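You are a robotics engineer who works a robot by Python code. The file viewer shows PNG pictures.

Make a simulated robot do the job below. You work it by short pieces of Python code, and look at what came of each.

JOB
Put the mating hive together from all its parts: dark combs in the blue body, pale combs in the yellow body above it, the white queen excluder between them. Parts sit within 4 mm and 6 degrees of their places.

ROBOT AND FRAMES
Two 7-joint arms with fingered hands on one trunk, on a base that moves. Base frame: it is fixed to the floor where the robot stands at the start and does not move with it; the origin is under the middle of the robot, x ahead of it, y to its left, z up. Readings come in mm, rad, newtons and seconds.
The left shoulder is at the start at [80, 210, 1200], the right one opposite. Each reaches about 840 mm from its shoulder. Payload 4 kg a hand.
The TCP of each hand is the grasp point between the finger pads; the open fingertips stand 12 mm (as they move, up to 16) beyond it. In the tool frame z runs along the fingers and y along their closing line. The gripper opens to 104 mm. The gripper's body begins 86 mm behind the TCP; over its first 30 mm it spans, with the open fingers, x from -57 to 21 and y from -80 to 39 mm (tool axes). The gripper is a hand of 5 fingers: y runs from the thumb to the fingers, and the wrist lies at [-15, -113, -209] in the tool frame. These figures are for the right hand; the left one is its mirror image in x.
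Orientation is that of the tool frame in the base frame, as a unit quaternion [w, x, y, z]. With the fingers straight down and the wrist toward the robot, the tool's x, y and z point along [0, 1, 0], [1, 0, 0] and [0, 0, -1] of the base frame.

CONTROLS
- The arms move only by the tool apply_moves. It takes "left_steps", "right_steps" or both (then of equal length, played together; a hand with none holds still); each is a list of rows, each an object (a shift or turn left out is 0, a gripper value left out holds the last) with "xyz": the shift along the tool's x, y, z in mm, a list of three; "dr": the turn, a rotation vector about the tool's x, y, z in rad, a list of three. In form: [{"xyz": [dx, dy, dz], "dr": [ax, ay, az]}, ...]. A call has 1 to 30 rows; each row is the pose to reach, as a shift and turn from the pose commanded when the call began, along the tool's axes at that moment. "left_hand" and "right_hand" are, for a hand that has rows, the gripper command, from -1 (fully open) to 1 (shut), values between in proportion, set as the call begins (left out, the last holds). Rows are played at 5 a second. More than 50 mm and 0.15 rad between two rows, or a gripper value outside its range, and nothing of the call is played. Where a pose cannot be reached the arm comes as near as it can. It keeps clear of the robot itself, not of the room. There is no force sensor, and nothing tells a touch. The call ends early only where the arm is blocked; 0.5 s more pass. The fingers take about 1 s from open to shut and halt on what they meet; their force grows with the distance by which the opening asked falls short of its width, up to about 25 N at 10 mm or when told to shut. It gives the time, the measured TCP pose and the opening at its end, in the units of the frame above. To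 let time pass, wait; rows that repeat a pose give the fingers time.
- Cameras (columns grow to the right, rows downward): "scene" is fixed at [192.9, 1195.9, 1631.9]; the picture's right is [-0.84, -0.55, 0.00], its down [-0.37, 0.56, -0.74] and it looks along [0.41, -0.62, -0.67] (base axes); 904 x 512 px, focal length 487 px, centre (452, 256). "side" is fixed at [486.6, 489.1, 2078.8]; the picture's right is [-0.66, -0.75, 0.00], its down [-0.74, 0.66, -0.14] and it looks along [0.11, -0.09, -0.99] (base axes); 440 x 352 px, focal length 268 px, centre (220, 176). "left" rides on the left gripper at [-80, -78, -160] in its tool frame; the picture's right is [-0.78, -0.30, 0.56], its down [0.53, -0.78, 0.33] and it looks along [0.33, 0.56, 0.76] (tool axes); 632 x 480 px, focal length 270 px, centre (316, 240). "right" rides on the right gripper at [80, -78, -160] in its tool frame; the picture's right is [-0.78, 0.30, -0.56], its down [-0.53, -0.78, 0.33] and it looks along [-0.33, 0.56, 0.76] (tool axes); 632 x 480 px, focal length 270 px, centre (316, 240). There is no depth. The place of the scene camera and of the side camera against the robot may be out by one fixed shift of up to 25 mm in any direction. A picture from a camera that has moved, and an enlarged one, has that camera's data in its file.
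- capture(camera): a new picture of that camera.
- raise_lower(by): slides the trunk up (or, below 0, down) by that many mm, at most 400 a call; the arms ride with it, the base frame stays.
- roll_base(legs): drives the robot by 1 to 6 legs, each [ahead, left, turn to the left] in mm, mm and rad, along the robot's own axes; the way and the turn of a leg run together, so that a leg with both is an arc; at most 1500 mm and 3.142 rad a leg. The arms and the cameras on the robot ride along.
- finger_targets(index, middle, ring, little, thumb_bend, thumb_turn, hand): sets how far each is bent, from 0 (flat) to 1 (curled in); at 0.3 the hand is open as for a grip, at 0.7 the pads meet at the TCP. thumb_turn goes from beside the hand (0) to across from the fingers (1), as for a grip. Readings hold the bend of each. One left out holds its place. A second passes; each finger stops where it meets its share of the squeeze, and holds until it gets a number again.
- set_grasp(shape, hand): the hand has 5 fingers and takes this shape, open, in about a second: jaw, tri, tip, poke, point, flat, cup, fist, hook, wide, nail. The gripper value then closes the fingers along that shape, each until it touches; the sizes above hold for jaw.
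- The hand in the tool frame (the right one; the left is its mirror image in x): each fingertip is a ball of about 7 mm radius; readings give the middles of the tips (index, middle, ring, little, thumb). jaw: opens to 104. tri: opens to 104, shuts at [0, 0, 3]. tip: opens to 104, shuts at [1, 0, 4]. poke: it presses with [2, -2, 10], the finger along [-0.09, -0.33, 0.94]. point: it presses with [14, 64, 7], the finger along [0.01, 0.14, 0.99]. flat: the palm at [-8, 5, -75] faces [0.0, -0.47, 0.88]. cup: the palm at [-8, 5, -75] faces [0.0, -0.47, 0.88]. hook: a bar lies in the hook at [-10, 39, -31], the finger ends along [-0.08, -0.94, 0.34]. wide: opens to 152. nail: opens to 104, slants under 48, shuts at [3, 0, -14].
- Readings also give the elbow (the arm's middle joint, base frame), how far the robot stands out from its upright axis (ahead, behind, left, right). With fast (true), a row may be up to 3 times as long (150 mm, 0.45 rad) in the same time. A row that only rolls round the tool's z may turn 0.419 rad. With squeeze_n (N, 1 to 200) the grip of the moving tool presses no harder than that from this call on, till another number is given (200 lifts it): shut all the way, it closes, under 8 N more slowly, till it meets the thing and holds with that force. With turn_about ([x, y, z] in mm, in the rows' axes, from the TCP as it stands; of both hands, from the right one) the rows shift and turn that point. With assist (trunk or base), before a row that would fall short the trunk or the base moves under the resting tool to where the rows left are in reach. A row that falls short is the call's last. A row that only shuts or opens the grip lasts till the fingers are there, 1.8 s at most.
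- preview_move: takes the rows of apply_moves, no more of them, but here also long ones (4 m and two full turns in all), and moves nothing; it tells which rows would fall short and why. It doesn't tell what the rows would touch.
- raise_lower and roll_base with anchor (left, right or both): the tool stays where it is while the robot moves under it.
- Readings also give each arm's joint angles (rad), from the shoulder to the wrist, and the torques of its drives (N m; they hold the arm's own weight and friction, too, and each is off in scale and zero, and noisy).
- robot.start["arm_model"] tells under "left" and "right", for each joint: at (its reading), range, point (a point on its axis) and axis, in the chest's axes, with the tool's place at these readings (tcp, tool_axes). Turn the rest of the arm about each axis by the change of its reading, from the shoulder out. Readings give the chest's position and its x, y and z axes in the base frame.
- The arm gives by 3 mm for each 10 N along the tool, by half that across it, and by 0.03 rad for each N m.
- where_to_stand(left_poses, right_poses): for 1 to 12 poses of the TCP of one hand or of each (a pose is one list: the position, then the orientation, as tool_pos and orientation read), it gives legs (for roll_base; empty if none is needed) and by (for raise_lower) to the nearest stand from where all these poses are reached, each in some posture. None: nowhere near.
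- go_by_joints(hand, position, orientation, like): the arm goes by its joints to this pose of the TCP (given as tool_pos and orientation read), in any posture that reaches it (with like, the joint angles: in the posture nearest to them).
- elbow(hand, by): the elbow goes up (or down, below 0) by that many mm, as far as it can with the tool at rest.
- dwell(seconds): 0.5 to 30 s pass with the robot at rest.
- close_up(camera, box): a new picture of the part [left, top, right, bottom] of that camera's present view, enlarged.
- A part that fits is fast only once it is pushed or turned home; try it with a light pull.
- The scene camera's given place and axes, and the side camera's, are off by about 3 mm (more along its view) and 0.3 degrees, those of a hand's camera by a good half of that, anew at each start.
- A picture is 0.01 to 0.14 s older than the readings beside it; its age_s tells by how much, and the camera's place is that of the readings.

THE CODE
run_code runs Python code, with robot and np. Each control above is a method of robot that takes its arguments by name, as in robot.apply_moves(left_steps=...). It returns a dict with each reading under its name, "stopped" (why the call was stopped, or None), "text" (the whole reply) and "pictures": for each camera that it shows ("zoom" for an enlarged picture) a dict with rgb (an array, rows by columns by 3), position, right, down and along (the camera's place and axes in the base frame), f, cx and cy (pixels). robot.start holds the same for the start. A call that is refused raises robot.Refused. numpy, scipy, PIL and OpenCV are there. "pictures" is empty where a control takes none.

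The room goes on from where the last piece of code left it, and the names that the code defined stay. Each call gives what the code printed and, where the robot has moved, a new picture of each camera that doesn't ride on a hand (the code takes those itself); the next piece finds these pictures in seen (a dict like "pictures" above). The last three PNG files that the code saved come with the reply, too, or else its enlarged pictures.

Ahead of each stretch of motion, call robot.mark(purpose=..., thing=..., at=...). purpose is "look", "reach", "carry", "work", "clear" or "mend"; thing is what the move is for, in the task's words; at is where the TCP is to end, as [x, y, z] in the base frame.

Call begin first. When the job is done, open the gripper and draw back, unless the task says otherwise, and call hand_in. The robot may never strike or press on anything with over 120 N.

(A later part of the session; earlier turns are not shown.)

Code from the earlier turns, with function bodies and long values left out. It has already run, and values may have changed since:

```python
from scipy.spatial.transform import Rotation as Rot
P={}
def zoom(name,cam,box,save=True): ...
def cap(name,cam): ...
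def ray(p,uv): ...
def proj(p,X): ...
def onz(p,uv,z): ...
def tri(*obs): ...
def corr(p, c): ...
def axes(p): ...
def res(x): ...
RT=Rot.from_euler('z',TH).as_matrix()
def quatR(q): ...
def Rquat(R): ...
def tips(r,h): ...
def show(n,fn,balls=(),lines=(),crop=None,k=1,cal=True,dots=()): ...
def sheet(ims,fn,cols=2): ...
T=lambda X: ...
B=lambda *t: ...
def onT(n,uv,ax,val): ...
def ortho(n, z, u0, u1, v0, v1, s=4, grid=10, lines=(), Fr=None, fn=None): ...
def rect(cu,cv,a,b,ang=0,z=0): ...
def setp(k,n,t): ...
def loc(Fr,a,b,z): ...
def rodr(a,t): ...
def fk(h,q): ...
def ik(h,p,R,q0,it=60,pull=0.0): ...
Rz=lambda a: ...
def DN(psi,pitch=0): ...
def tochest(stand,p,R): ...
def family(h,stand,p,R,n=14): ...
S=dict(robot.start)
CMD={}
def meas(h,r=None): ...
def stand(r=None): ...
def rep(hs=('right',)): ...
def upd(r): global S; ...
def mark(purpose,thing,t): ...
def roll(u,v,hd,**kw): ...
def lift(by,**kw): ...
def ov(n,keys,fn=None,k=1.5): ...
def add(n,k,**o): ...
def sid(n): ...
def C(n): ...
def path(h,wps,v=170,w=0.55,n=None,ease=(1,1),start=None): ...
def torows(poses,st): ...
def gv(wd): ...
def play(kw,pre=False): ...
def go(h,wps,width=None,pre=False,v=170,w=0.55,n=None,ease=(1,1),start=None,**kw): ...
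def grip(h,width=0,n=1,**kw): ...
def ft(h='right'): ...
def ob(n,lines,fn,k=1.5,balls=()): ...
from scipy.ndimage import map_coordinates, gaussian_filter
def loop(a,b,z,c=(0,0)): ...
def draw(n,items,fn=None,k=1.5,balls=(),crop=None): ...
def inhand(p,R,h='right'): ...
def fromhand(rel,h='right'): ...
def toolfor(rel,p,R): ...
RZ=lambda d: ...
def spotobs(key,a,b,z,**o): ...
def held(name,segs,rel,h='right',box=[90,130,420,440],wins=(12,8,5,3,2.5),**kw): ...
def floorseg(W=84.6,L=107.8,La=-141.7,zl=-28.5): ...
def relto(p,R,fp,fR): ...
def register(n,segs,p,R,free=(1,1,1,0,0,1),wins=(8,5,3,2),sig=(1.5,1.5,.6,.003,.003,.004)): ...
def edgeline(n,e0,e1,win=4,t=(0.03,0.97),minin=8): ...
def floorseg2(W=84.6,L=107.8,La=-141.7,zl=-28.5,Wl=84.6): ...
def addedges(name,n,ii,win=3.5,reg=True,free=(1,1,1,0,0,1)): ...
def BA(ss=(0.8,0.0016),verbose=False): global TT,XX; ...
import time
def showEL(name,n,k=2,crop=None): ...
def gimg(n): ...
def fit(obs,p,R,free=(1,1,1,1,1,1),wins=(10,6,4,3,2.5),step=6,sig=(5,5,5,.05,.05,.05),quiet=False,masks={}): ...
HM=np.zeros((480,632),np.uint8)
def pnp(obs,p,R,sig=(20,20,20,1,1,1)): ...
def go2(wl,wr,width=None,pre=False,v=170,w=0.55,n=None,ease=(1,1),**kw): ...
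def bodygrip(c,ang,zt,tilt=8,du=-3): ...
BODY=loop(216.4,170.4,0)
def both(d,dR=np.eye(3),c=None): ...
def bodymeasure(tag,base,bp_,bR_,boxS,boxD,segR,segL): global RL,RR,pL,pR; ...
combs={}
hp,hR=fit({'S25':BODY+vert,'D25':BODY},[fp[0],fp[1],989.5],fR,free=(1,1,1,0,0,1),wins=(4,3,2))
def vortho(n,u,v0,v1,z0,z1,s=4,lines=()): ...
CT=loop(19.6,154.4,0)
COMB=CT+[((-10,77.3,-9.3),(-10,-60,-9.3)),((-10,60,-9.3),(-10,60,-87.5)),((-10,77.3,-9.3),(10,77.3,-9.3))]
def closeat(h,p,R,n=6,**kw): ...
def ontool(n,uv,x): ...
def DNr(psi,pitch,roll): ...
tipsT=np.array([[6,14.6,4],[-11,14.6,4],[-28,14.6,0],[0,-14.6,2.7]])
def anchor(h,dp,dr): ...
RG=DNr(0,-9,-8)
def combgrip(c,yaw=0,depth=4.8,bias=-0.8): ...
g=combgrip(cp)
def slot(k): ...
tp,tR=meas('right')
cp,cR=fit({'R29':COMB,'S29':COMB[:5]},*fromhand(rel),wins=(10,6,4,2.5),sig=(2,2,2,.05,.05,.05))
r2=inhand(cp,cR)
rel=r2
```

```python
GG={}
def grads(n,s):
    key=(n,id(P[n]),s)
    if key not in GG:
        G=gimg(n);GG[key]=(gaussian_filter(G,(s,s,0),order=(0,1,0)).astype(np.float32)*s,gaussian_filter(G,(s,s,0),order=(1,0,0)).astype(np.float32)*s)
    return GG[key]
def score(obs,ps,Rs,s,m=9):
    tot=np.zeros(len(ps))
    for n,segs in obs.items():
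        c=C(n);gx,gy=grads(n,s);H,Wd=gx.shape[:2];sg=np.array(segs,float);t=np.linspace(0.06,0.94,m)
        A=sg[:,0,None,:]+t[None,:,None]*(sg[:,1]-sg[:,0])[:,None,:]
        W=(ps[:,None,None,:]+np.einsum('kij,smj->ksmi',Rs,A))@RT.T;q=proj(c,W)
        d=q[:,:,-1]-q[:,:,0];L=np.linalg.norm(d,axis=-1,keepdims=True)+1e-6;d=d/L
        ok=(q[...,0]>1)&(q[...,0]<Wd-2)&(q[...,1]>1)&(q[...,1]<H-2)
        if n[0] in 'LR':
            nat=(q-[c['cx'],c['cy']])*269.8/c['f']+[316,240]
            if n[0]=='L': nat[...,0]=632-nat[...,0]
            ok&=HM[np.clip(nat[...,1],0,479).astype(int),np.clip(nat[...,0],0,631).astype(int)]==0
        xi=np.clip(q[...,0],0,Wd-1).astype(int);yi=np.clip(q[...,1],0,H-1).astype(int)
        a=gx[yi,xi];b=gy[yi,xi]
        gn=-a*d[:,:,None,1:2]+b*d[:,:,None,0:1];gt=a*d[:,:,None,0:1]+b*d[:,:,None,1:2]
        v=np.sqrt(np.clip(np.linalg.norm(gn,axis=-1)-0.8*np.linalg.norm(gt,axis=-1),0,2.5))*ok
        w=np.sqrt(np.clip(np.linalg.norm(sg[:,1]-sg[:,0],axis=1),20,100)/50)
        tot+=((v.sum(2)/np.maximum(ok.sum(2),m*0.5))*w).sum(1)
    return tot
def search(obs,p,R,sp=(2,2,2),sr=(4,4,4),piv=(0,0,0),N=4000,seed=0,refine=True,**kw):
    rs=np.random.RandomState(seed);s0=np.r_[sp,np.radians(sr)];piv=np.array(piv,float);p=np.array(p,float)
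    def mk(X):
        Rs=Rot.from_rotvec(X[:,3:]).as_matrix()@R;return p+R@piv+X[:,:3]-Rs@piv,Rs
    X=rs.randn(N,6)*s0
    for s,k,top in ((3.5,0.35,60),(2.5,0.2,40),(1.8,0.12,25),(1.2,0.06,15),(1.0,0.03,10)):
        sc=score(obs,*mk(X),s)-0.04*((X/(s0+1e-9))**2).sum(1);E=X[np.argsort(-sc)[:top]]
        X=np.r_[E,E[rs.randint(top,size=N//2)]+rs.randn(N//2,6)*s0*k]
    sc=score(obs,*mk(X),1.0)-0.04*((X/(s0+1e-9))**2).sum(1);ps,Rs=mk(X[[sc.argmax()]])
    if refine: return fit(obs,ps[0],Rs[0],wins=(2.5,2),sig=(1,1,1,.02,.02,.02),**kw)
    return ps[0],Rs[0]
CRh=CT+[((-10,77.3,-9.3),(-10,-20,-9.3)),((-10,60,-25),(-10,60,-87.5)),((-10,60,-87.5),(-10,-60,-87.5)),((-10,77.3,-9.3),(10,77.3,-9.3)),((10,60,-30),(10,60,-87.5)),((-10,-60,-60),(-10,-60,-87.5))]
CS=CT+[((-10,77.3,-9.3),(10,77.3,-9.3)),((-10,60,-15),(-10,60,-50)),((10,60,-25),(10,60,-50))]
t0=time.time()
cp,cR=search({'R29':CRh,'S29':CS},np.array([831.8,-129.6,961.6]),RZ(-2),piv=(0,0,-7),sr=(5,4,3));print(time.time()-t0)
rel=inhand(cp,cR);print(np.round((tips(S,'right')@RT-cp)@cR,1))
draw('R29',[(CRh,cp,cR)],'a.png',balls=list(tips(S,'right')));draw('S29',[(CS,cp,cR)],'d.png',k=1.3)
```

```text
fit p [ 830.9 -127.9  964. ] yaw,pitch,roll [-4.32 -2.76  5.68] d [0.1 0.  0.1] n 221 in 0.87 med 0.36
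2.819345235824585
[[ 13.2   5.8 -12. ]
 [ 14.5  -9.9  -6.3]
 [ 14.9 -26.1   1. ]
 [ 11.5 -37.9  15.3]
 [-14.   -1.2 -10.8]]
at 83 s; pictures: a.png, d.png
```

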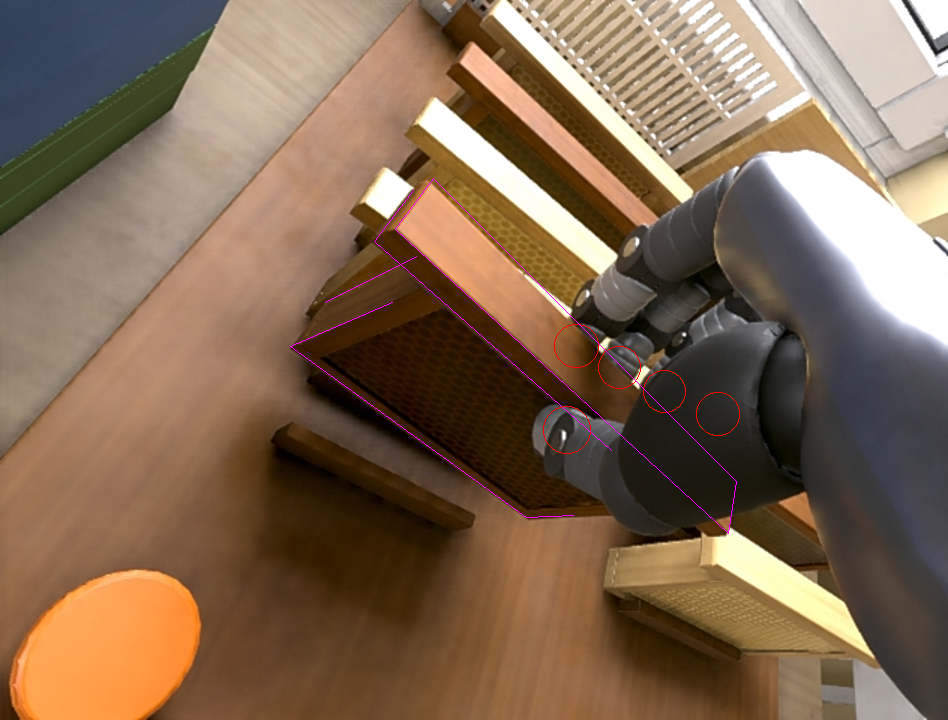

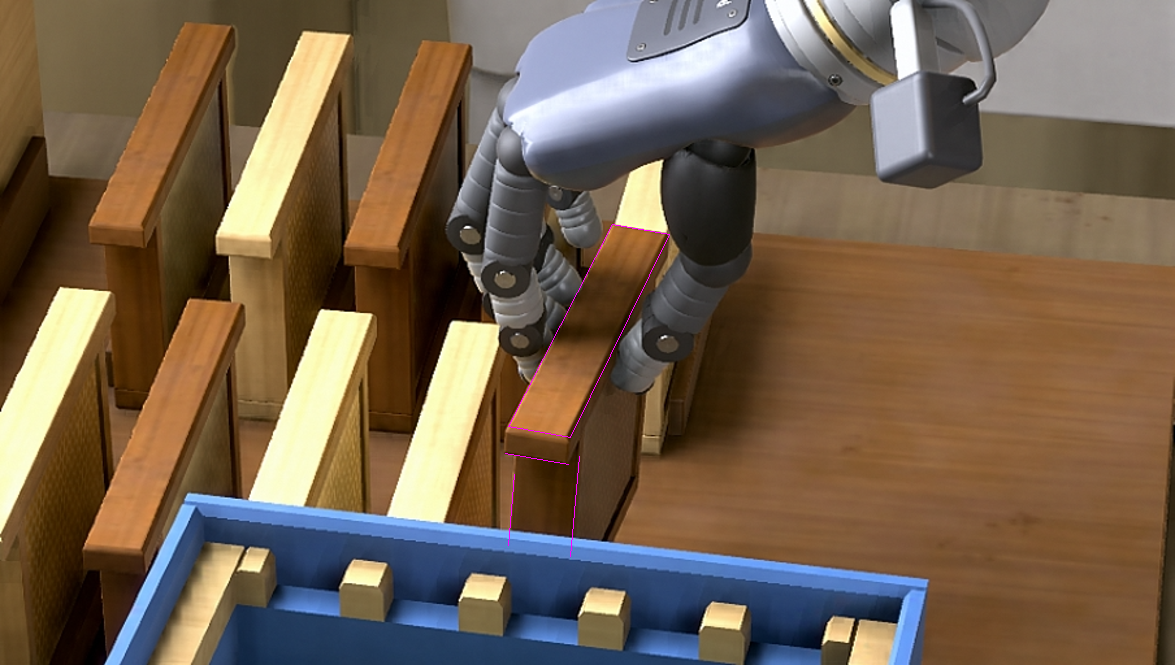

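```python
def carry_comb(k,rel,hp,hR,stop=36,pre=False,v=170):
    cp,cR=fromhand(rel);s=hp+hR@[(3-k)*35.0,0,-14.8];zc=hp[2]+103
    wp=[]
    if cp[2]<1000: wp.append(toolfor(rel,[cp[0],cp[1],1012],cR))
    mid=np.array([cp[0]*0.55+s[0]*0.45,-75,zc]) if cp[1]<-200 else np.array([cp[0]*0.8+s[0]*0.2,-88,zc-6])
    wp+=[toolfor(rel,mid,hR),toolfor(rel,s+[0,-35,zc-s[2]+8],hR),toolfor(rel,s+[0,0,zc-s[2]-22],hR),toolfor(rel,s+[0,0,stop],hR)]
    poses,_=path('right',wp,v=v,w=0.5)
    # clearance of the comb's frame from the body's walls
    worst=1e9
    fr=np.array([[a,b,z] for a in(-10,10) for b in np.linspace(-60,60,25) for z in (-87.5,-60,-30)]+[[a,b,-9] for a in(-10,10) for b in (-77,77)])
    for (p0,R0),(p1,R1) in zip(poses[:-1],poses[1:]):
        for t in (0,.33,.66):
            tp=p0+t*(p1-p0);q=((tp+R0@rel[0]+fr@(R0@rel[1]).T)-hp)@hR
            ay=np.abs(q[:,1]);dy=np.maximum(67-ay,ay-85.2);dz=q[:,2];worst=min(worst,float(np.maximum(dy,dz).min()))
    print('clearance',round(worst,1))
    if worst<4: print('NOT RUN');return False
    go('right',wp,v=v,w=0.5,pre=pre);return True
HIV=BODY+[((102,79,-12),(102,-79,-12))][:0]
def combmeasure(tag,rel,hp,hR,k,boxS,sr=(2.5,2.5,2),useS=True):
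    zoom('R'+tag,'right',[60,70,420,450]);zoom('S'+tag,'scene',boxS);zoom('L'+tag,'left',boxL)
    off=register('R'+tag,BODY,hp,hR,wins=(8,5,3,2))
    p,R=fromhand(rel)
    cp,cR=search({'R'+tag:CRh[:6]+CRh[7:8],'S'+tag:CS},p+off,R,piv=(0,0,-7),sp=(1.3,1.3,1.3),sr=sr)
    s=hp+hR@[(3-k)*35.0,0,-14.8];e=hR.T@(cp-s);ang=Rot.from_matrix(hR.T@cR).as_euler('ZYX',degrees=True)
    print('comb - slot',np.round(e,1),'yaw,pitch,roll',np.round(ang,1),'ends',[np.round(hR.T@(cp+cR@[0,y,-9.3]-s)+[0,-y,9.3],1) for y in (77,-77)])
    print('tips',np.round((tips(S,'right')@RT+off-cp)@cR,1).tolist())
    sheet([draw('R'+tag,[(CRh,cp,cR),(BODY,hp,hR)],None,k=1.3),draw('S'+tag,[(CS,cp,cR),(BODY,hp,hR)],None,k=1.22).crop((130,0,1000,624))],'a.png')
    return cp,cR,off
boxL=[205,50,345,215]
carry_comb(4,rel,hp,hR);rep();ft()
cp,cR,off=combmeasure('30',rel,hp,hR,4,[385,150,515,250])
```

```text
clearance 3.7
NOT RUN
t 83.1 stopped None stand [ 317.3   -8.4   14.9 1345.1]
  right [ 831.9 -127.3  957.3] x [ 0.023  0.99  -0.138] y [ 0.988 -0.001  0.152] z [ 0.15  -0.14  -0.979] w 12.0 
    q [0.272, -0.038, -0.316, 1.878, -0.379, -1.112, 0.302] elbow [ 415.1 -197.2 1048.1]
    meas-cmd [-1.1 -3.3 -0.1] [-0.001  0.004 -0.002]
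  tips [[6.1, 12.4, 5.2], [-10.6, 13.0, 3.3], [-28.0, 12.7, 0.0], [-42.6, 9.7, -11.6], [0.6, -15.0, 2.5]] [0.65, 0.65, 0.66, 0.7, 0.64, 1.0]
fit p [823.7 115.9 989.1] yaw,pitch,roll [-2.63  0.    0.  ] d [0.  0.7 0.1] n 10 in 1.0 med 0.04
fit p [ 829.9 -128.1  965.5] yaw,pitch,roll [-4.85 -3.26  4.72] d [ 0.1 -0.1  0.1] n 125 in 0.86 med 0.3
comb - slot [  52.4 -242.7   -8.8] yaw,pitch,roll [-2.2 -3.3  4.7] ends [array([  55.5, -242.3,   -2.4]), array([  50.3, -241.7,  -15. ])]
tips [[13.9, 5.5, -13.6], [15.4, -10.3, -8.1], [16.0, -26.6, -1.2], [12.8, -38.6, 13.0], [-13.2, -1.7, -12.2]]
at 83 s; pictures: a.png
```

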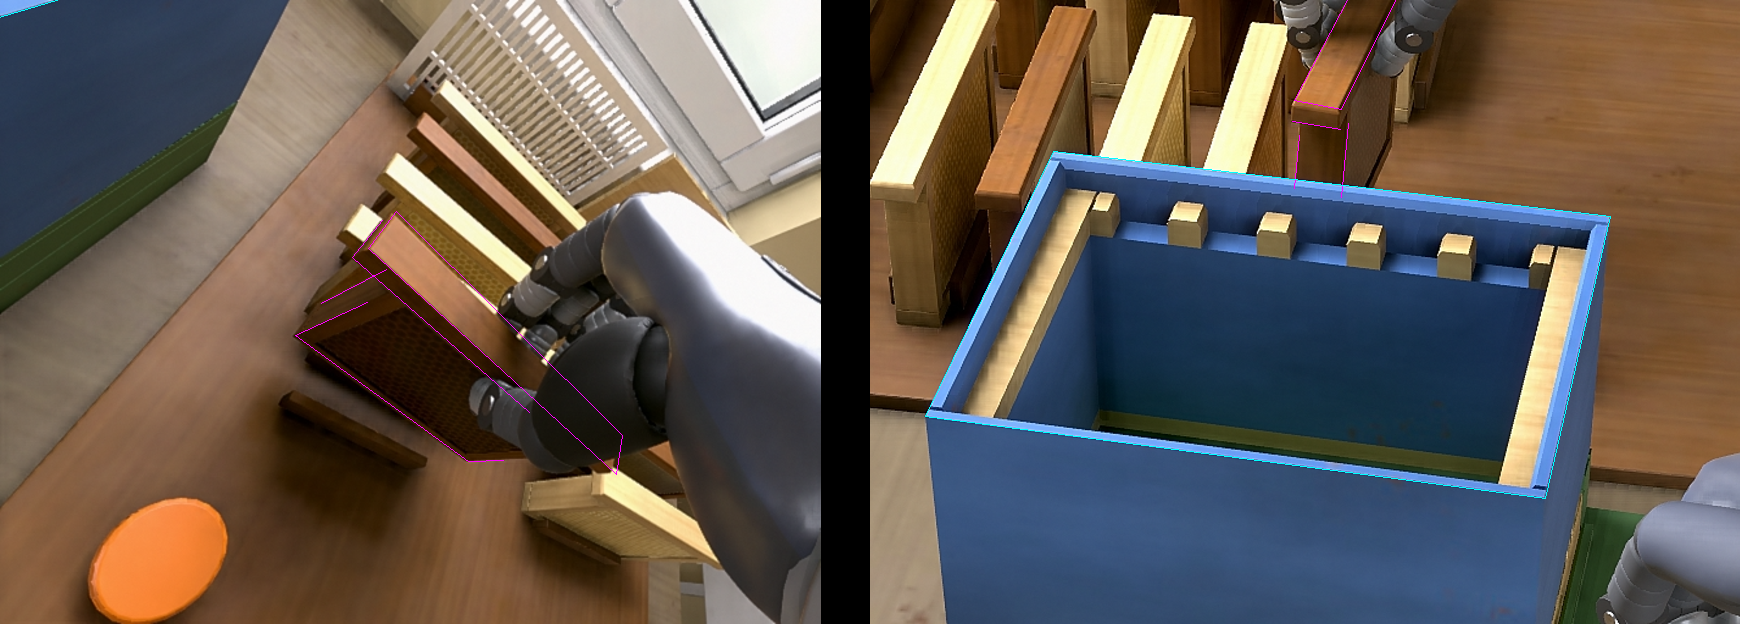

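```python
def carry_comb(k,rel,hp,hR,v=175,pre=False):
    cp,cR=fromhand(rel);s=hp+hR@[(3-k)*35.0,0,-14.8];zc=hp[2]+106
    wp=[]
    if cp[2]<1000: wp.append(toolfor(rel,[cp[0],cp[1],1014],cR))
    mid=np.array([cp[0]*0.45+s[0]*0.55,-78,zc]) if cp[1]<-200 else np.array([cp[0]*0.8+s[0]*0.2,-92,zc-8])
    wp+=[toolfor(rel,mid,hR),toolfor(rel,s+[0,-50,zc-s[2]+6],hR),toolfor(rel,s+[0,0,zc-s[2]-10],hR)]
    poses,_=path('right',wp,v=v,w=0.5);worst=1e9
    fr=np.array([[a,b,z] for a in(-10,10) for b in np.linspace(-60,60,25) for z in (-87.5,-60,-30)]+[[a,b,-9] for a in(-10,10) for b in (-77,77)])
    for (p0,R0),(p1,R1) in zip(poses[:-1],poses[1:]):
        for t in (0,.33,.66):
            tp=p0+t*(p1-p0);q=((tp+R0@rel[0]+fr@(R0@rel[1]).T)-hp)@hR
            ay=np.abs(q[:,1]);dy=np.maximum(67-ay,ay-85.2);dz=q[:,2];worst=min(worst,float(np.maximum(dy,dz).min()))
    print('clearance',round(worst,1))
    if worst<7: raise RuntimeError('too close')
    go('right',wp,v=v,w=0.5,pre=pre)
carry_comb(4,rel,hp,hR);rep();ft()
CS=CT+[((-10,77.3,-9.3),(10,77.3,-9.3)),((-10,60,-15),(-10,60,-50)),((10,60,-25),(10,60,-50))]
cp,cR,off=combmeasure('30',rel,hp,hR,4,[385,120,525,240])
```

```text
clearance 10.1
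rows 12
t 86.5 stopped None stand [ 317.3   -8.4   14.9 1346.2]
  right [ 789.7  117.7 1077.6] x [-0.013  0.973 -0.23 ] y [0.994 0.037 0.1  ] z [ 0.105 -0.228 -0.968] w 12.1 
    q [-0.384, 0.67, -0.534, 1.552, -0.459, -1.911, 0.798] elbow [ 590.9  -95.2 1103.4]
    meas-cmd [ 0.  -2.2 -0.8] [ 0.002  0.002 -0.002]
  tips [[6.0, 12.3, 3.4], [-10.3, 13.7, 3.9], [-28.0, 12.7, 0.0], [-42.6, 9.7, -11.6], [0.1, -15.9, 3.2]] [0.66, 0.65, 0.66, 0.7, 0.64, 1.0]
fit p [823.4 114.7 989.3] yaw,pitch,roll [-2.66  0.    0.  ] d [-0.3 -0.5  0.3] n 135 in 0.96 med 0.23
fit p [ 790.1  115.1 1085. ] yaw,pitch,roll [-1.54 -0.04  1.14] d [ 0.2 -0.3 -0.3] n 153 in 0.93 med 0.48
comb - slot [  1.4  -1.7 110.8] yaw,pitch,roll [ 1.1 -0.   1.1] ends [array([ -0.1,  -1.5, 112.4]), array([  2.9,  -1.5, 109.3])]
tips [[12.2, 8.7, -11.3], [14.2, -7.1, -7.6], [13.5, -23.3, 0.5], [9.8, -34.8, 15.0], [-15.6, 1.2, -12.4]]
at 87 s; pictures: scene, side, a.png
```

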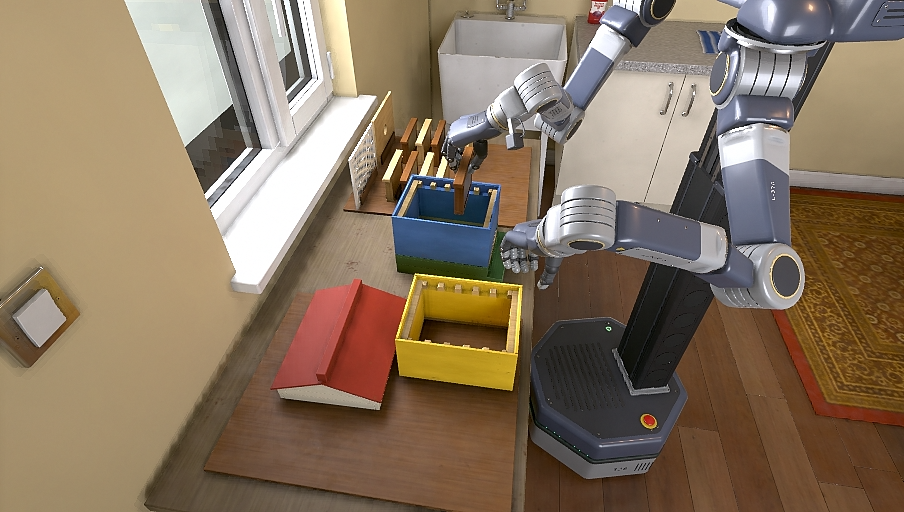

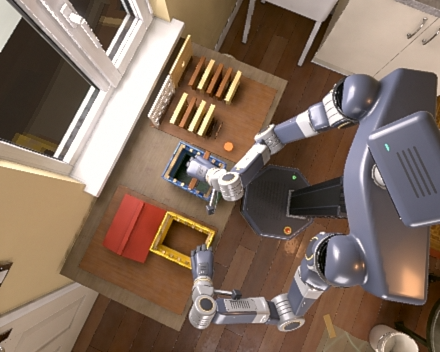

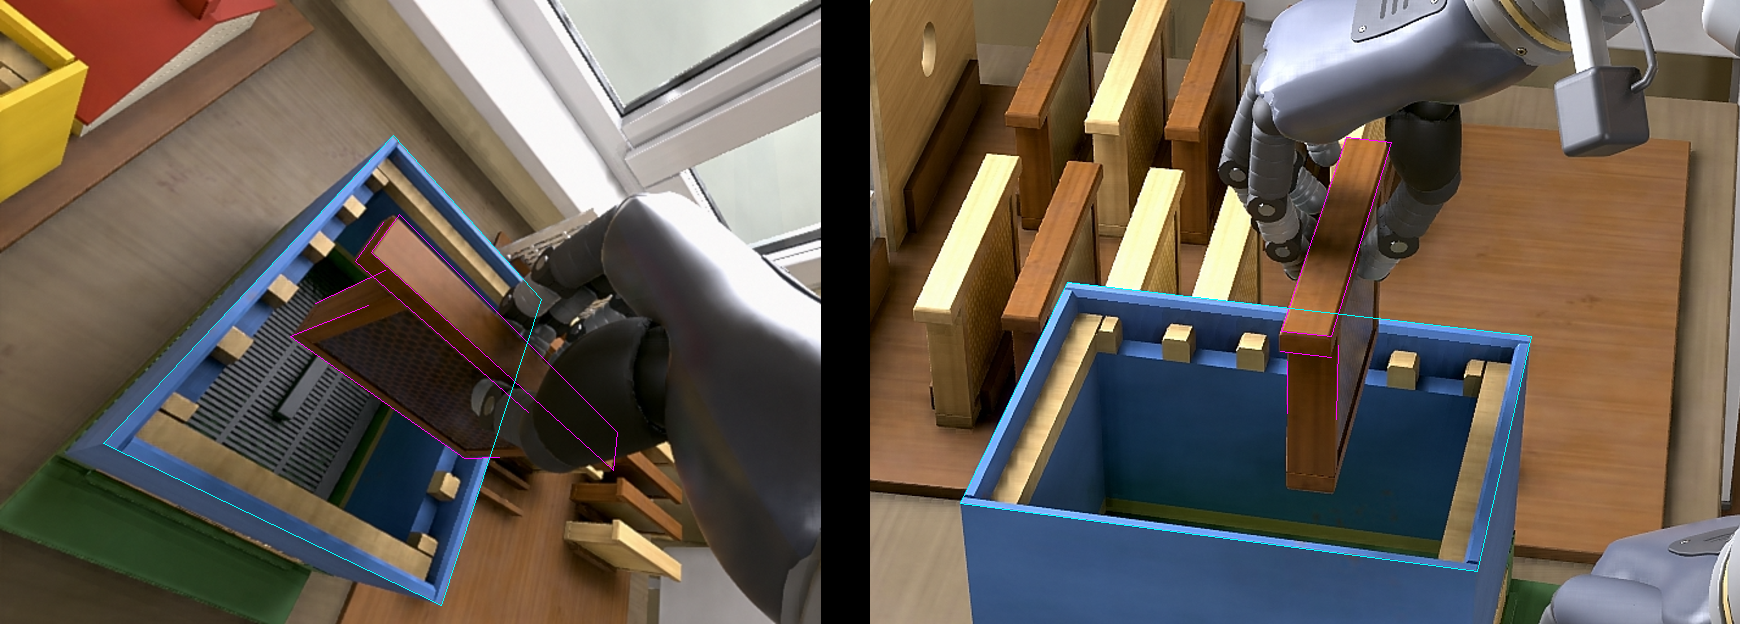

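```python
def comb_to(k,dzs,cp,cR,off,hp,hR,v=90,gain=1.0,extra=(0,0,0)):
    global rel
    rel=inhand(cp-off,cR);s=hp+hR@[(3-k)*35.0,0,-14.8]
    go('right',[toolfor(rel,s-off+hR@np.array(extra,float)+[0,0,dz],hR) for dz in dzs],v=v)
comb_to(4,[90,28],cp,cR,off,hp,hR);rep()
cp,cR,off=combmeasure('31',rel,hp,hR,4,[385,140,525,245],sr=(1.5,1.5,1.5))
```

```text
rows 7
t 88.2 stopped None stand [ 317.3   -8.4   14.9 1346.2]
  right [789.2 120.5 994.3] x [ 0.006  0.968 -0.252] y [0.995 0.02  0.099] z [ 0.101 -0.251 -0.963] w 12.1 
    q [-0.393, 0.545, -0.555, 1.412, -0.504, -1.735, 0.941] elbow [ 564.6 -113.5 1080. ]
    meas-cmd [ 0.7 -0.8 -1.2] [ 0.    -0.    -0.002]
fit p [822.8 115.2 989.1] yaw,pitch,roll [-2.63  0.    0.  ] d [-1.  -0.   0.1] n 142 in 1.0 med 0.03
fit p [ 789.3  117.2 1000.8] yaw,pitch,roll [-2.69  0.68  1.33] d [ 0.3 -0.2 -0.4] n 159 in 0.77 med 0.47
comb - slot [ 0.5  0.5 26.6] yaw,pitch,roll [-0.1  0.7  1.3] ends [array([ 0.5,  0.7, 28.4]), array([ 0.3,  0.7, 24.8])]
tips [[13.2, 8.9, -10.2], [15.2, -6.8, -6.1], [14.4, -22.9, 2.4], [10.5, -34.0, 17.2], [-13.4, 1.3, -12.1]]
at 88 s; pictures: scene, side, a.png
```

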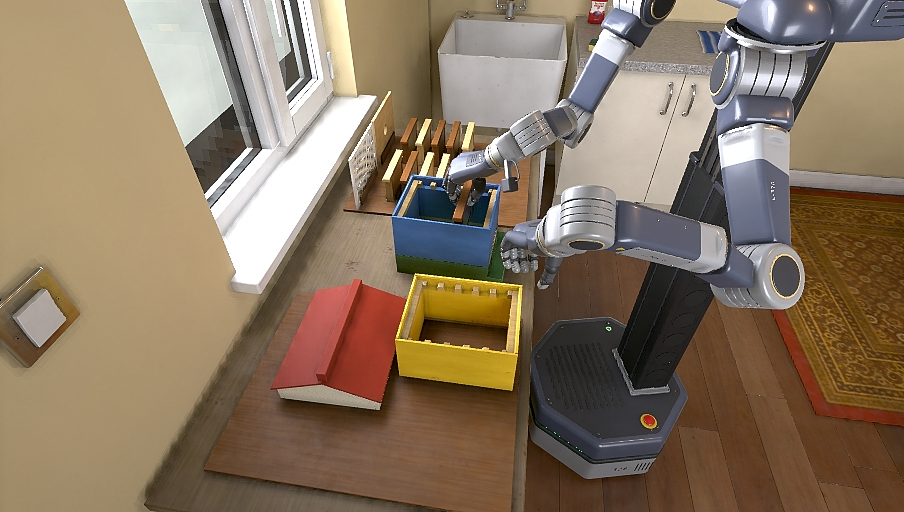

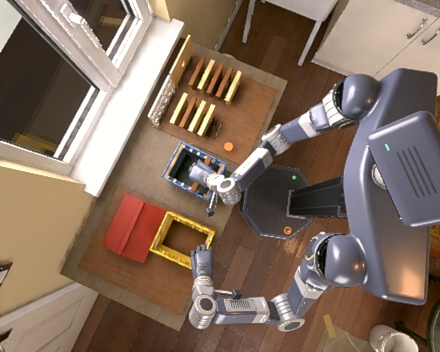

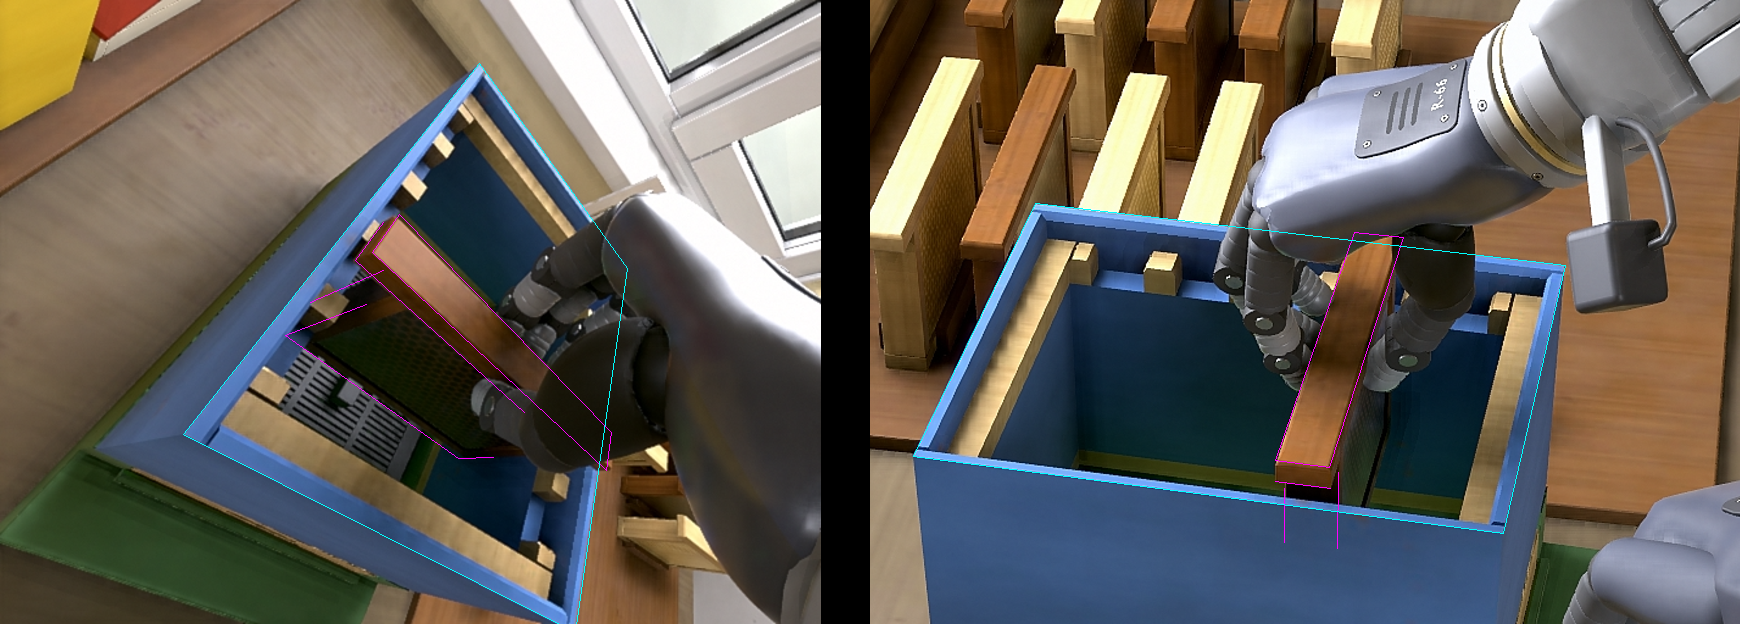

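```python
rel=inhand(cp-off,cR);tp,tR=meas('right')
go('right',[(tp+[-0.3,-0.5,-26],tR)],v=45);rep()
cp,cR,off=combmeasure('32',rel,hp,hR,4,[385,140,525,245],sr=(1.5,1.5,1.5))
```

```text
rows 5
t 89.7 stopped None stand [ 317.3   -8.4   14.9 1346.2]
  right [788.8 119.  969.9] x [ 0.006  0.968 -0.252] y [0.995 0.02  0.099] z [ 0.101 -0.251 -0.963] w 11.5 
    q [-0.391, 0.511, -0.559, 1.367, -0.515, -1.67, 0.984] elbow [ 558.3 -118.9 1074.8]
    meas-cmd [ 0.6 -1.9  0.4] [ 0.    -0.    -0.002]
fit p [822.9 116.3 989.6] yaw,pitch,roll [-2.65  0.    0.  ] d [-0.8  1.1  0.6] n 143 in 0.99 med 0.09
fit p [788.6 113.9 976.1] yaw,pitch,roll [-1.88  1.82  4.8 ] d [ 0.2 -0.2 -0.2] n 119 in 0.66 med 0.67
comb - slot [ 0.  -2.9  1.9] yaw,pitch,roll [0.8 1.8 4.8] ends [array([-1.1, -2.4,  8.3]), array([ 0.5, -1.8, -4.5])]
tips [[13.6, 8.8, -10.7], [15.4, -6.7, -5.5], [13.9, -22.6, 4.2], [9.8, -32.3, 19.2], [-13.9, 1.3, -11.5]]
at 90 s; pictures: scene, side, a.png
```

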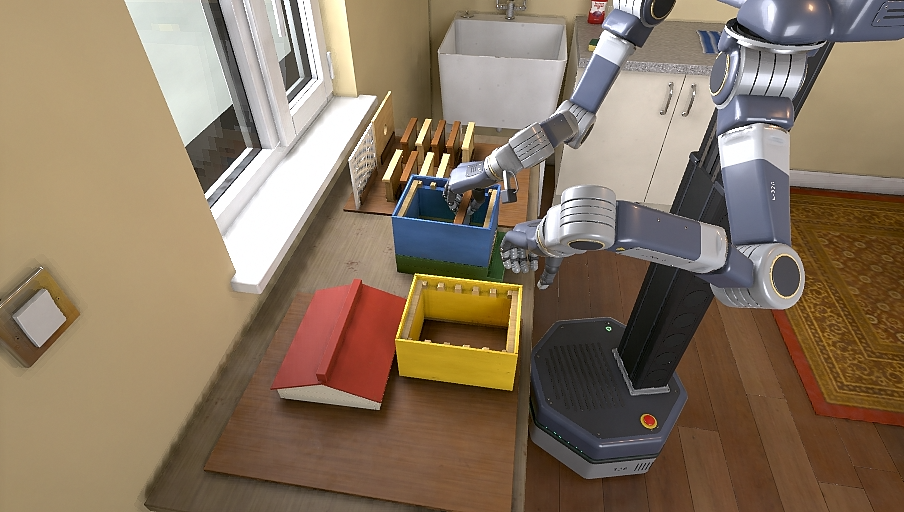

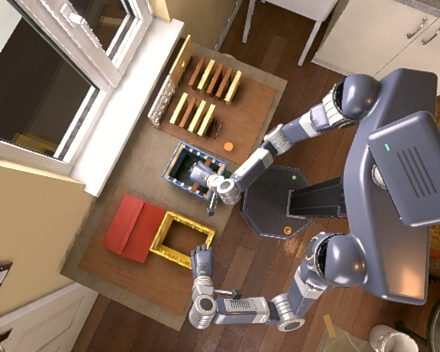

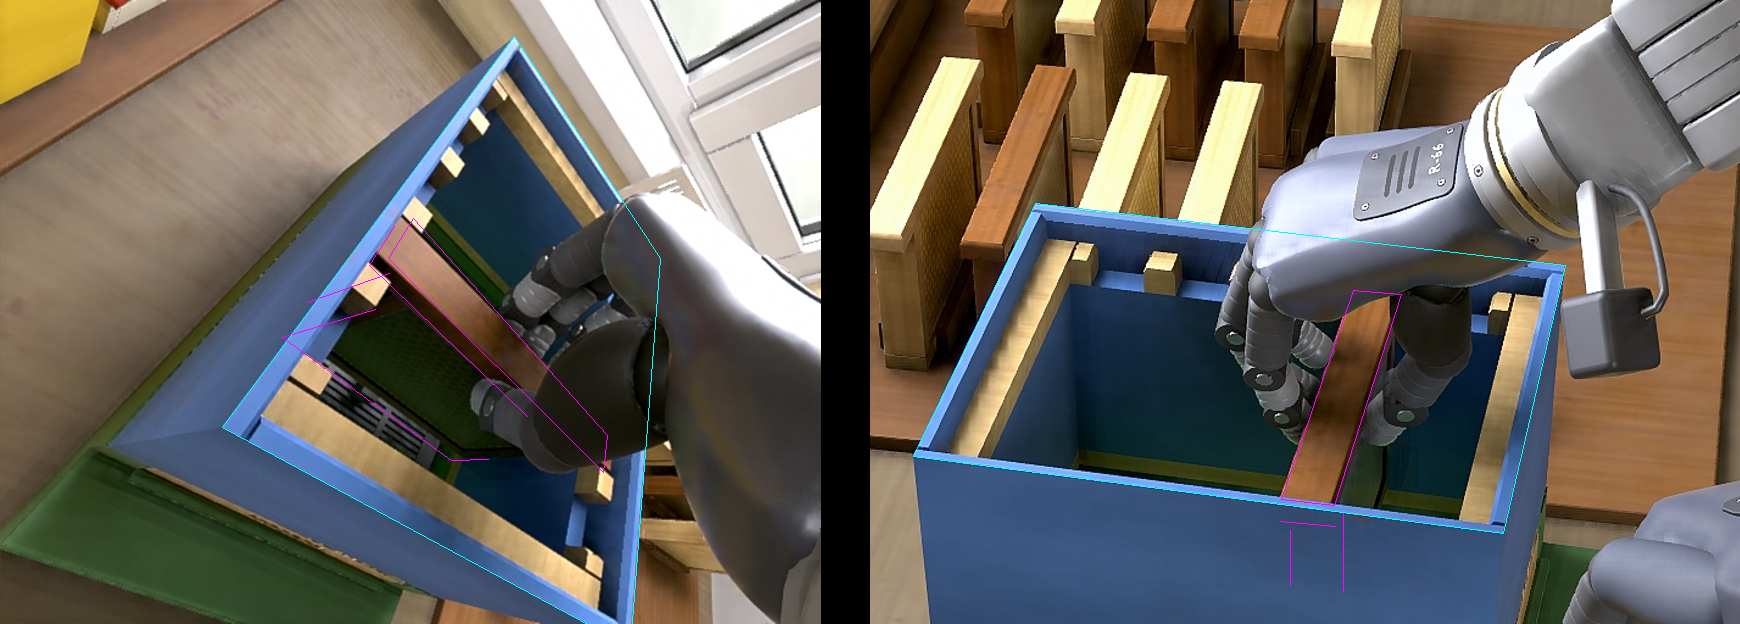

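```python
RG=DNr(0,-10,-3)
for k in combs: combs[k]=np.array([834.5+46.03*((k-1)%5),-126.5 if k<6 else -326.0,916.1])
def to_rack(ci,hp,name,depth=4.7,bias=-0.8,width=27,rise=None):
    tp,tR=meas('right');g=combgrip(combs[ci],0,depth,bias);mark('reach',name,g[0]);zt=hp[2]+32
    wp=[(np.array([tp[0],tp[1],max(zt-8,tp[2]+15)]),tR),(np.array([tp[0]*0.7+g[0][0]*0.3,-15,zt+6]),RG)]
    if ci>5: wp.append((np.array([g[0][0],g[0][1]+45,990]),RG))
    else: wp.append((np.array([g[0][0],g[0][1]+12,985]),RG))
    wp.append((g[0]+[0,0,32],RG))
    go('right',wp,width=width,v=200,w=0.6);rep()
    zoom('Rr','right',[100,100,420,440])
    cp,cR=search({'Rr':COMB},combs[ci],RZ(0),sp=(1.3,1.3,0.3),sr=(.1,.1,.3),N=1500,free=(1,1,0,0,0,1))
    draw('Rr',[(COMB,cp,cR)],'d.png',balls=list(tips(S,'right')),k=1.2)
    return cp,cR
def check_slots(tag,hp,hR,ks,box):
    zoom('S'+tag,'scene',box);it=[(CT,hp+hR@[(3-k)*35.0,0,-14.8],hR) for k in ks]
    draw('S'+tag,[(CT[:1]+CT[2:3]+CT[1:2],p,R) for _,p,R in it],'e.png',k=1.2)
mark('clear','dark comb 1',meas('right')[0]+[0,0,45])
grip('right',width=29,n=1)
cp,cR=to_rack(8,hp,'dark comb 2')
check_slots('33',hp,hR,[4],[385,165,515,240])
```

```text
rows 15
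t 94.8 stopped None stand [ 317.3   -8.4   14.9 1345.5]
  right [ 926.3 -324.1  941.9] x [ 0.007  0.999 -0.05 ] y [0.985 0.002 0.172] z [ 0.172 -0.051 -0.984] w 25.8 
    q [0.67, 0.291, -0.014, 1.47, 0.304, -0.988, -0.473] elbow [ 508.  -216.4 1050.1]
    meas-cmd [ 0.8 -1.8 -1.5] [ 0.002  0.001 -0.   ]
fit p [ 925.7 -325.9  915.6] yaw,pitch,roll [ 0.05  0.02 -0.06] d [-0.1 -0.3  0. ] n 91 in 0.65 med 0.37
at 95 s; pictures: scene, side, d.png, e.png
```

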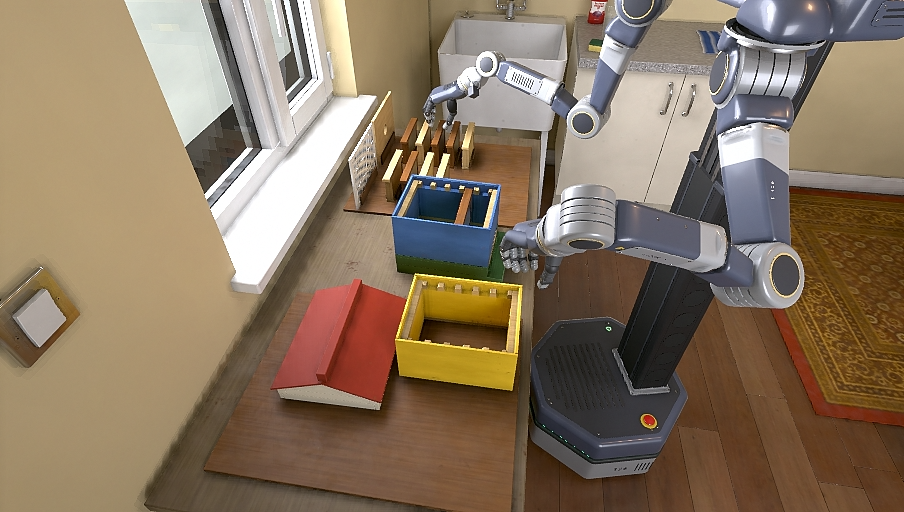

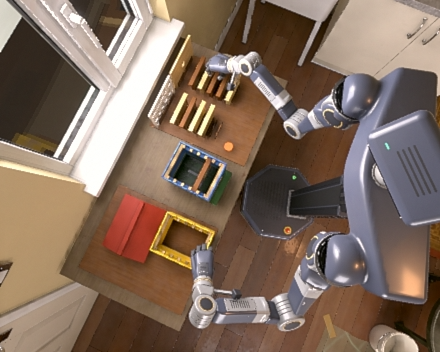

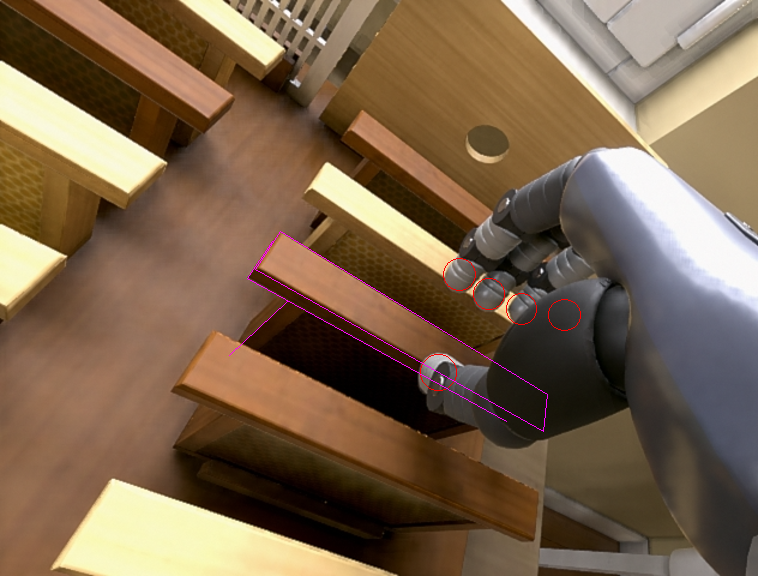

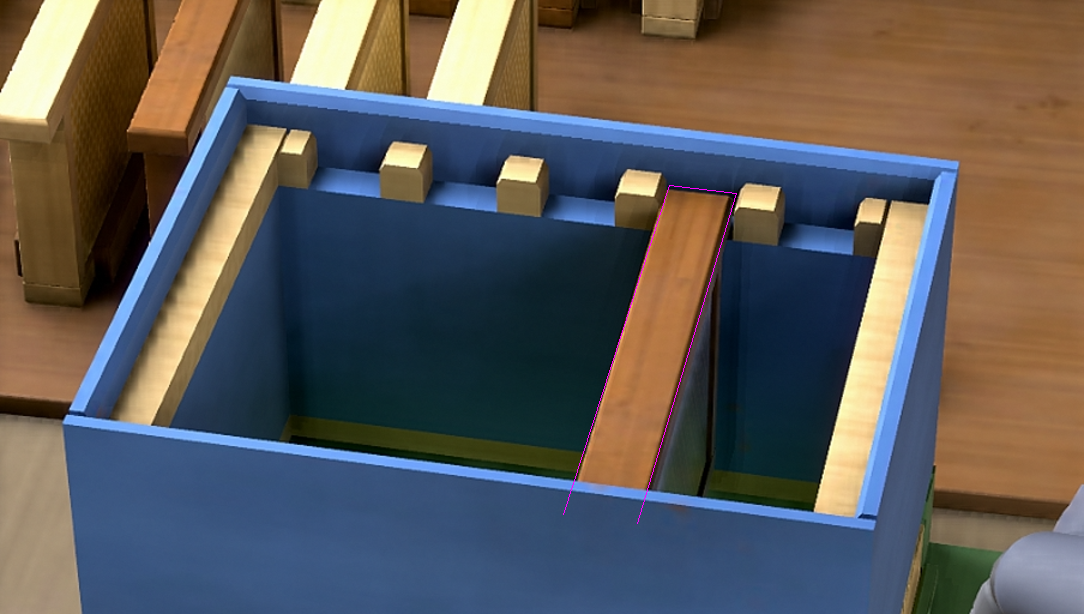

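```python
def down(cp,depth=4.7,bias=-0.8):
    g=combgrip([cp[0],cp[1],916.0],0,depth,bias);tp,tR=meas('right')
    go('right',[(g[0],tR)],v=60);rep();print('  J6',S['right_joint torques'][5],'tips',np.round(tips(S,'right')@RT-[cp[0],cp[1],916.0],1).tolist())
def take(cp,squeeze=12,d=(0,0,0)):
    global rel
    tp,tR=meas('right');closeat('right',tp+np.array(d,float),tR,n=5,squeeze_n=squeeze);rep()
    zoom('Rg','right',[100,100,420,440])
    cp,cR=search({'Rg':COMB},[cp[0],cp[1],916.0],RZ(0),sp=(1.5,1,0.3),sr=(.7,1.5,1.5),N=2000,free=(1,1,0,1,1,1));rel=inhand(cp,cR)
    print('  tips',np.round((tips(S,'right')@RT-cp)@cR,1).tolist())
    draw('Rg',[(COMB,cp,cR)],'d.png',balls=list(tips(S,'right')),k=1.2)
    return cp,cR
down(cp)
```

```text
rows 4
t 95.9 stopped None stand [ 317.3   -8.4   14.9 1345.6]
  right [ 924.1 -322.6  913.8] x [ 0.007  0.999 -0.051] y [0.985 0.002 0.175] z [ 0.175 -0.051 -0.983] w 25.4 
    q [0.668, 0.265, -0.012, 1.405, 0.323, -0.901, -0.506] elbow [ 500.  -213.4 1051.2]
    meas-cmd [ 0.5 -0.1  0.2] [ 0.001 -0.001 -0.   ]
  J6 0.55 tips [[20.0, 9.0, -2.9], [19.6, -8.0, -2.1], [19.0, -24.0, 2.7], [18.4, -38.2, 15.9], [-21.5, 3.3, -8.8]]
at 96 s; pictures: scene, side
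```

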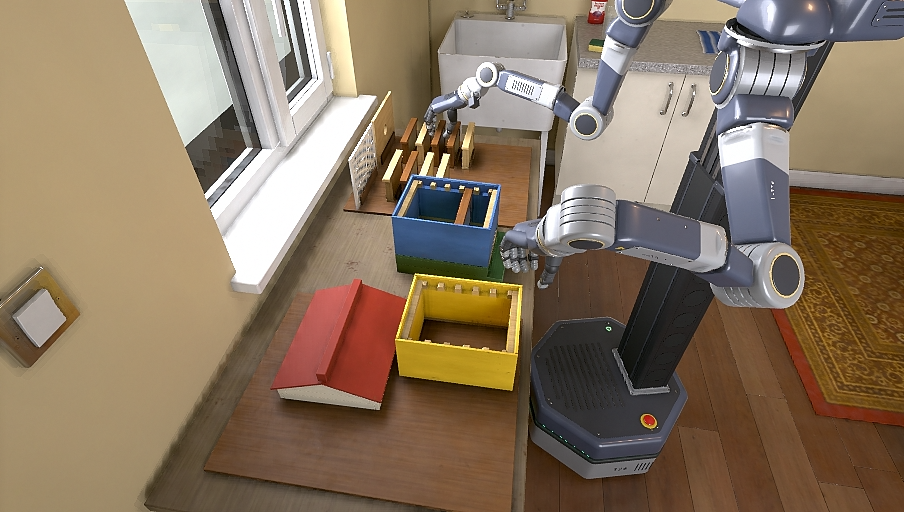

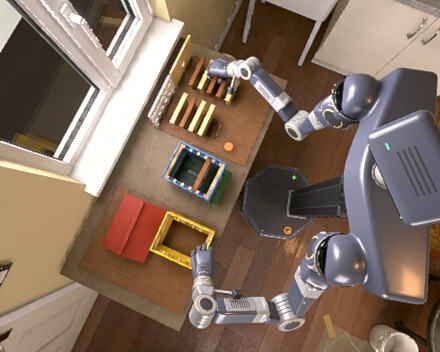

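```python
tp,tR=meas('right')
go('right',[(tp+[0,-1.5,-2.3],tR)],n=1);rep()
cp,cR=take(cp)
```

```text
rows 1
t 96.7 stopped None stand [ 317.3   -8.4   14.9 1345.5]
  right [ 923.4 -324.2  910.2] x [ 0.007  0.999 -0.047] y [0.985 0.002 0.173] z [ 0.173 -0.048 -0.984] w 25.3 
    q [0.672, 0.265, -0.01, 1.396, 0.328, -0.897, -0.517] elbow [ 500.  -213.4 1051.2]
    meas-cmd [-0.2 -0.2 -1.1] [0.004 0.001 0.   ]
t 98.5 stopped None stand [ 317.3   -8.4   14.9 1345.5]
  right [ 923.6 -324.3  910.3] x [ 0.007  0.999 -0.049] y [0.985 0.002 0.174] z [ 0.174 -0.049 -0.984] w 13.2 
    q [0.672, 0.264, -0.01, 1.396, 0.332, -0.895, -0.522] elbow [ 503.  -214.8 1050.9]
    meas-cmd [-0.  -0.3 -1. ] [ 0.003 -0.    -0.   ]
fit p [ 922.2 -325.8  915.7] yaw,pitch,roll [-0.63 -1.44 -0.69] d [-0.5 -0.2  0. ] n 79 in 0.84 med 0.58
  tips [[13.0, 8.0, -8.4], [14.7, -8.2, -6.4], [14.4, -25.4, -2.9], [8.5, -40.1, 10.4], [-13.7, 2.0, -10.8]]
at 99 s; pictures: scene, side, d.png
```

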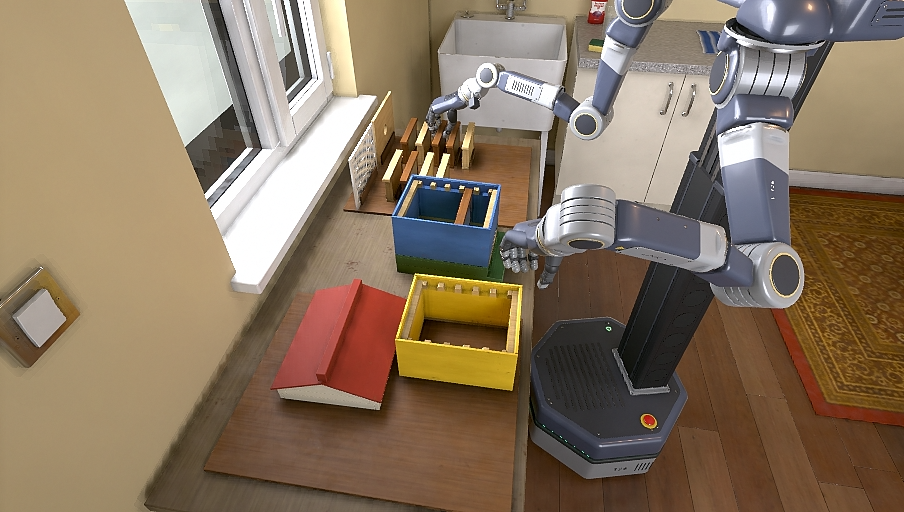

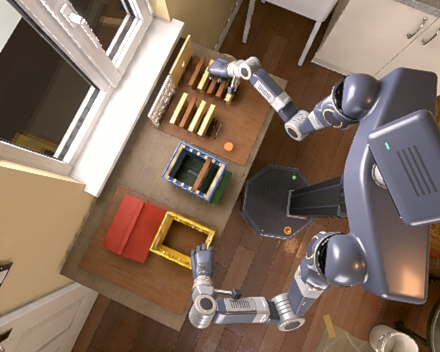

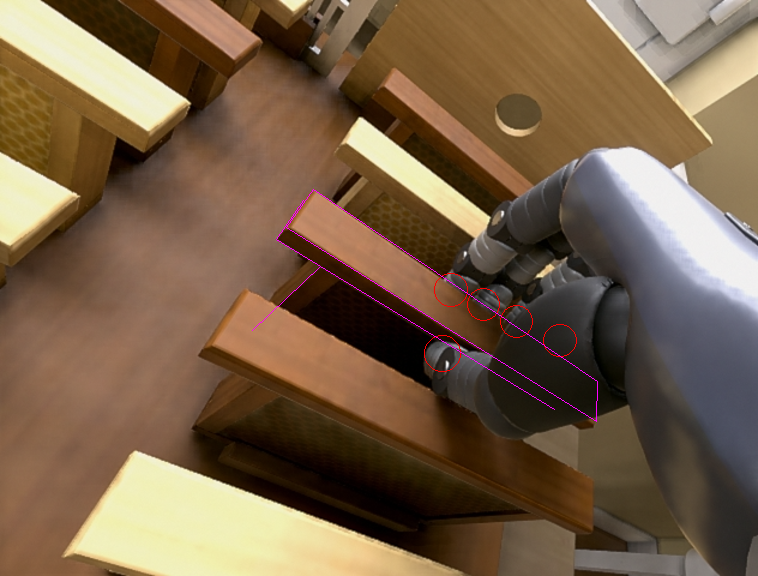

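```python
mark('carry','dark comb 2',toolfor(rel,slot(2),hR)[0])
carry_comb(2,rel,hp,hR);rep()
cp,cR,off=combmeasure('34',rel,hp,hR,2,[385,120,525,240],sr=(4,4,3))
```

```text
clearance 10.1
rows 18
t 103.3 stopped None stand [ 317.3   -8.4   14.9 1346.5]
  right [ 861.1  114.7 1080.6] x [ 0.045  0.998 -0.039] y [ 0.988 -0.039  0.146] z [ 0.144 -0.045 -0.989] w 12.4 
    q [-0.264, 0.681, -0.468, 1.506, -0.382, -1.681, 0.859] elbow [ 602.4 -110.4 1102.6]
    meas-cmd [ 1.  -1.2  1. ] [ 0.001  0.003 -0.004]
fit p [823.  115.5 989.3] yaw,pitch,roll [-2.74  0.    0.  ] d [-0.7  0.3  0.2] n 101 in 0.85 med 0.23
fit p [ 861.7  113.1 1087.6] yaw,pitch,roll [-8.22 -4.86  1.57] d [-0.2  0.1  0.1] n 158 in 0.75 med 0.65
comb - slot [  3.   -0.3 113.4] yaw,pitch,roll [-5.6 -4.9  1.6] ends [array([ 11.2,  -0.5, 115.5]), array([ -3.5,   0.2, 111.3])]
tips [[11.6, 8.6, -11.3], [12.7, -9.3, -9.8], [13.4, -25.0, -3.6], [11.7, -39.3, 8.7], [-15.6, -1.2, -11.9]]
at 103 s; pictures: scene, side, a.png
```

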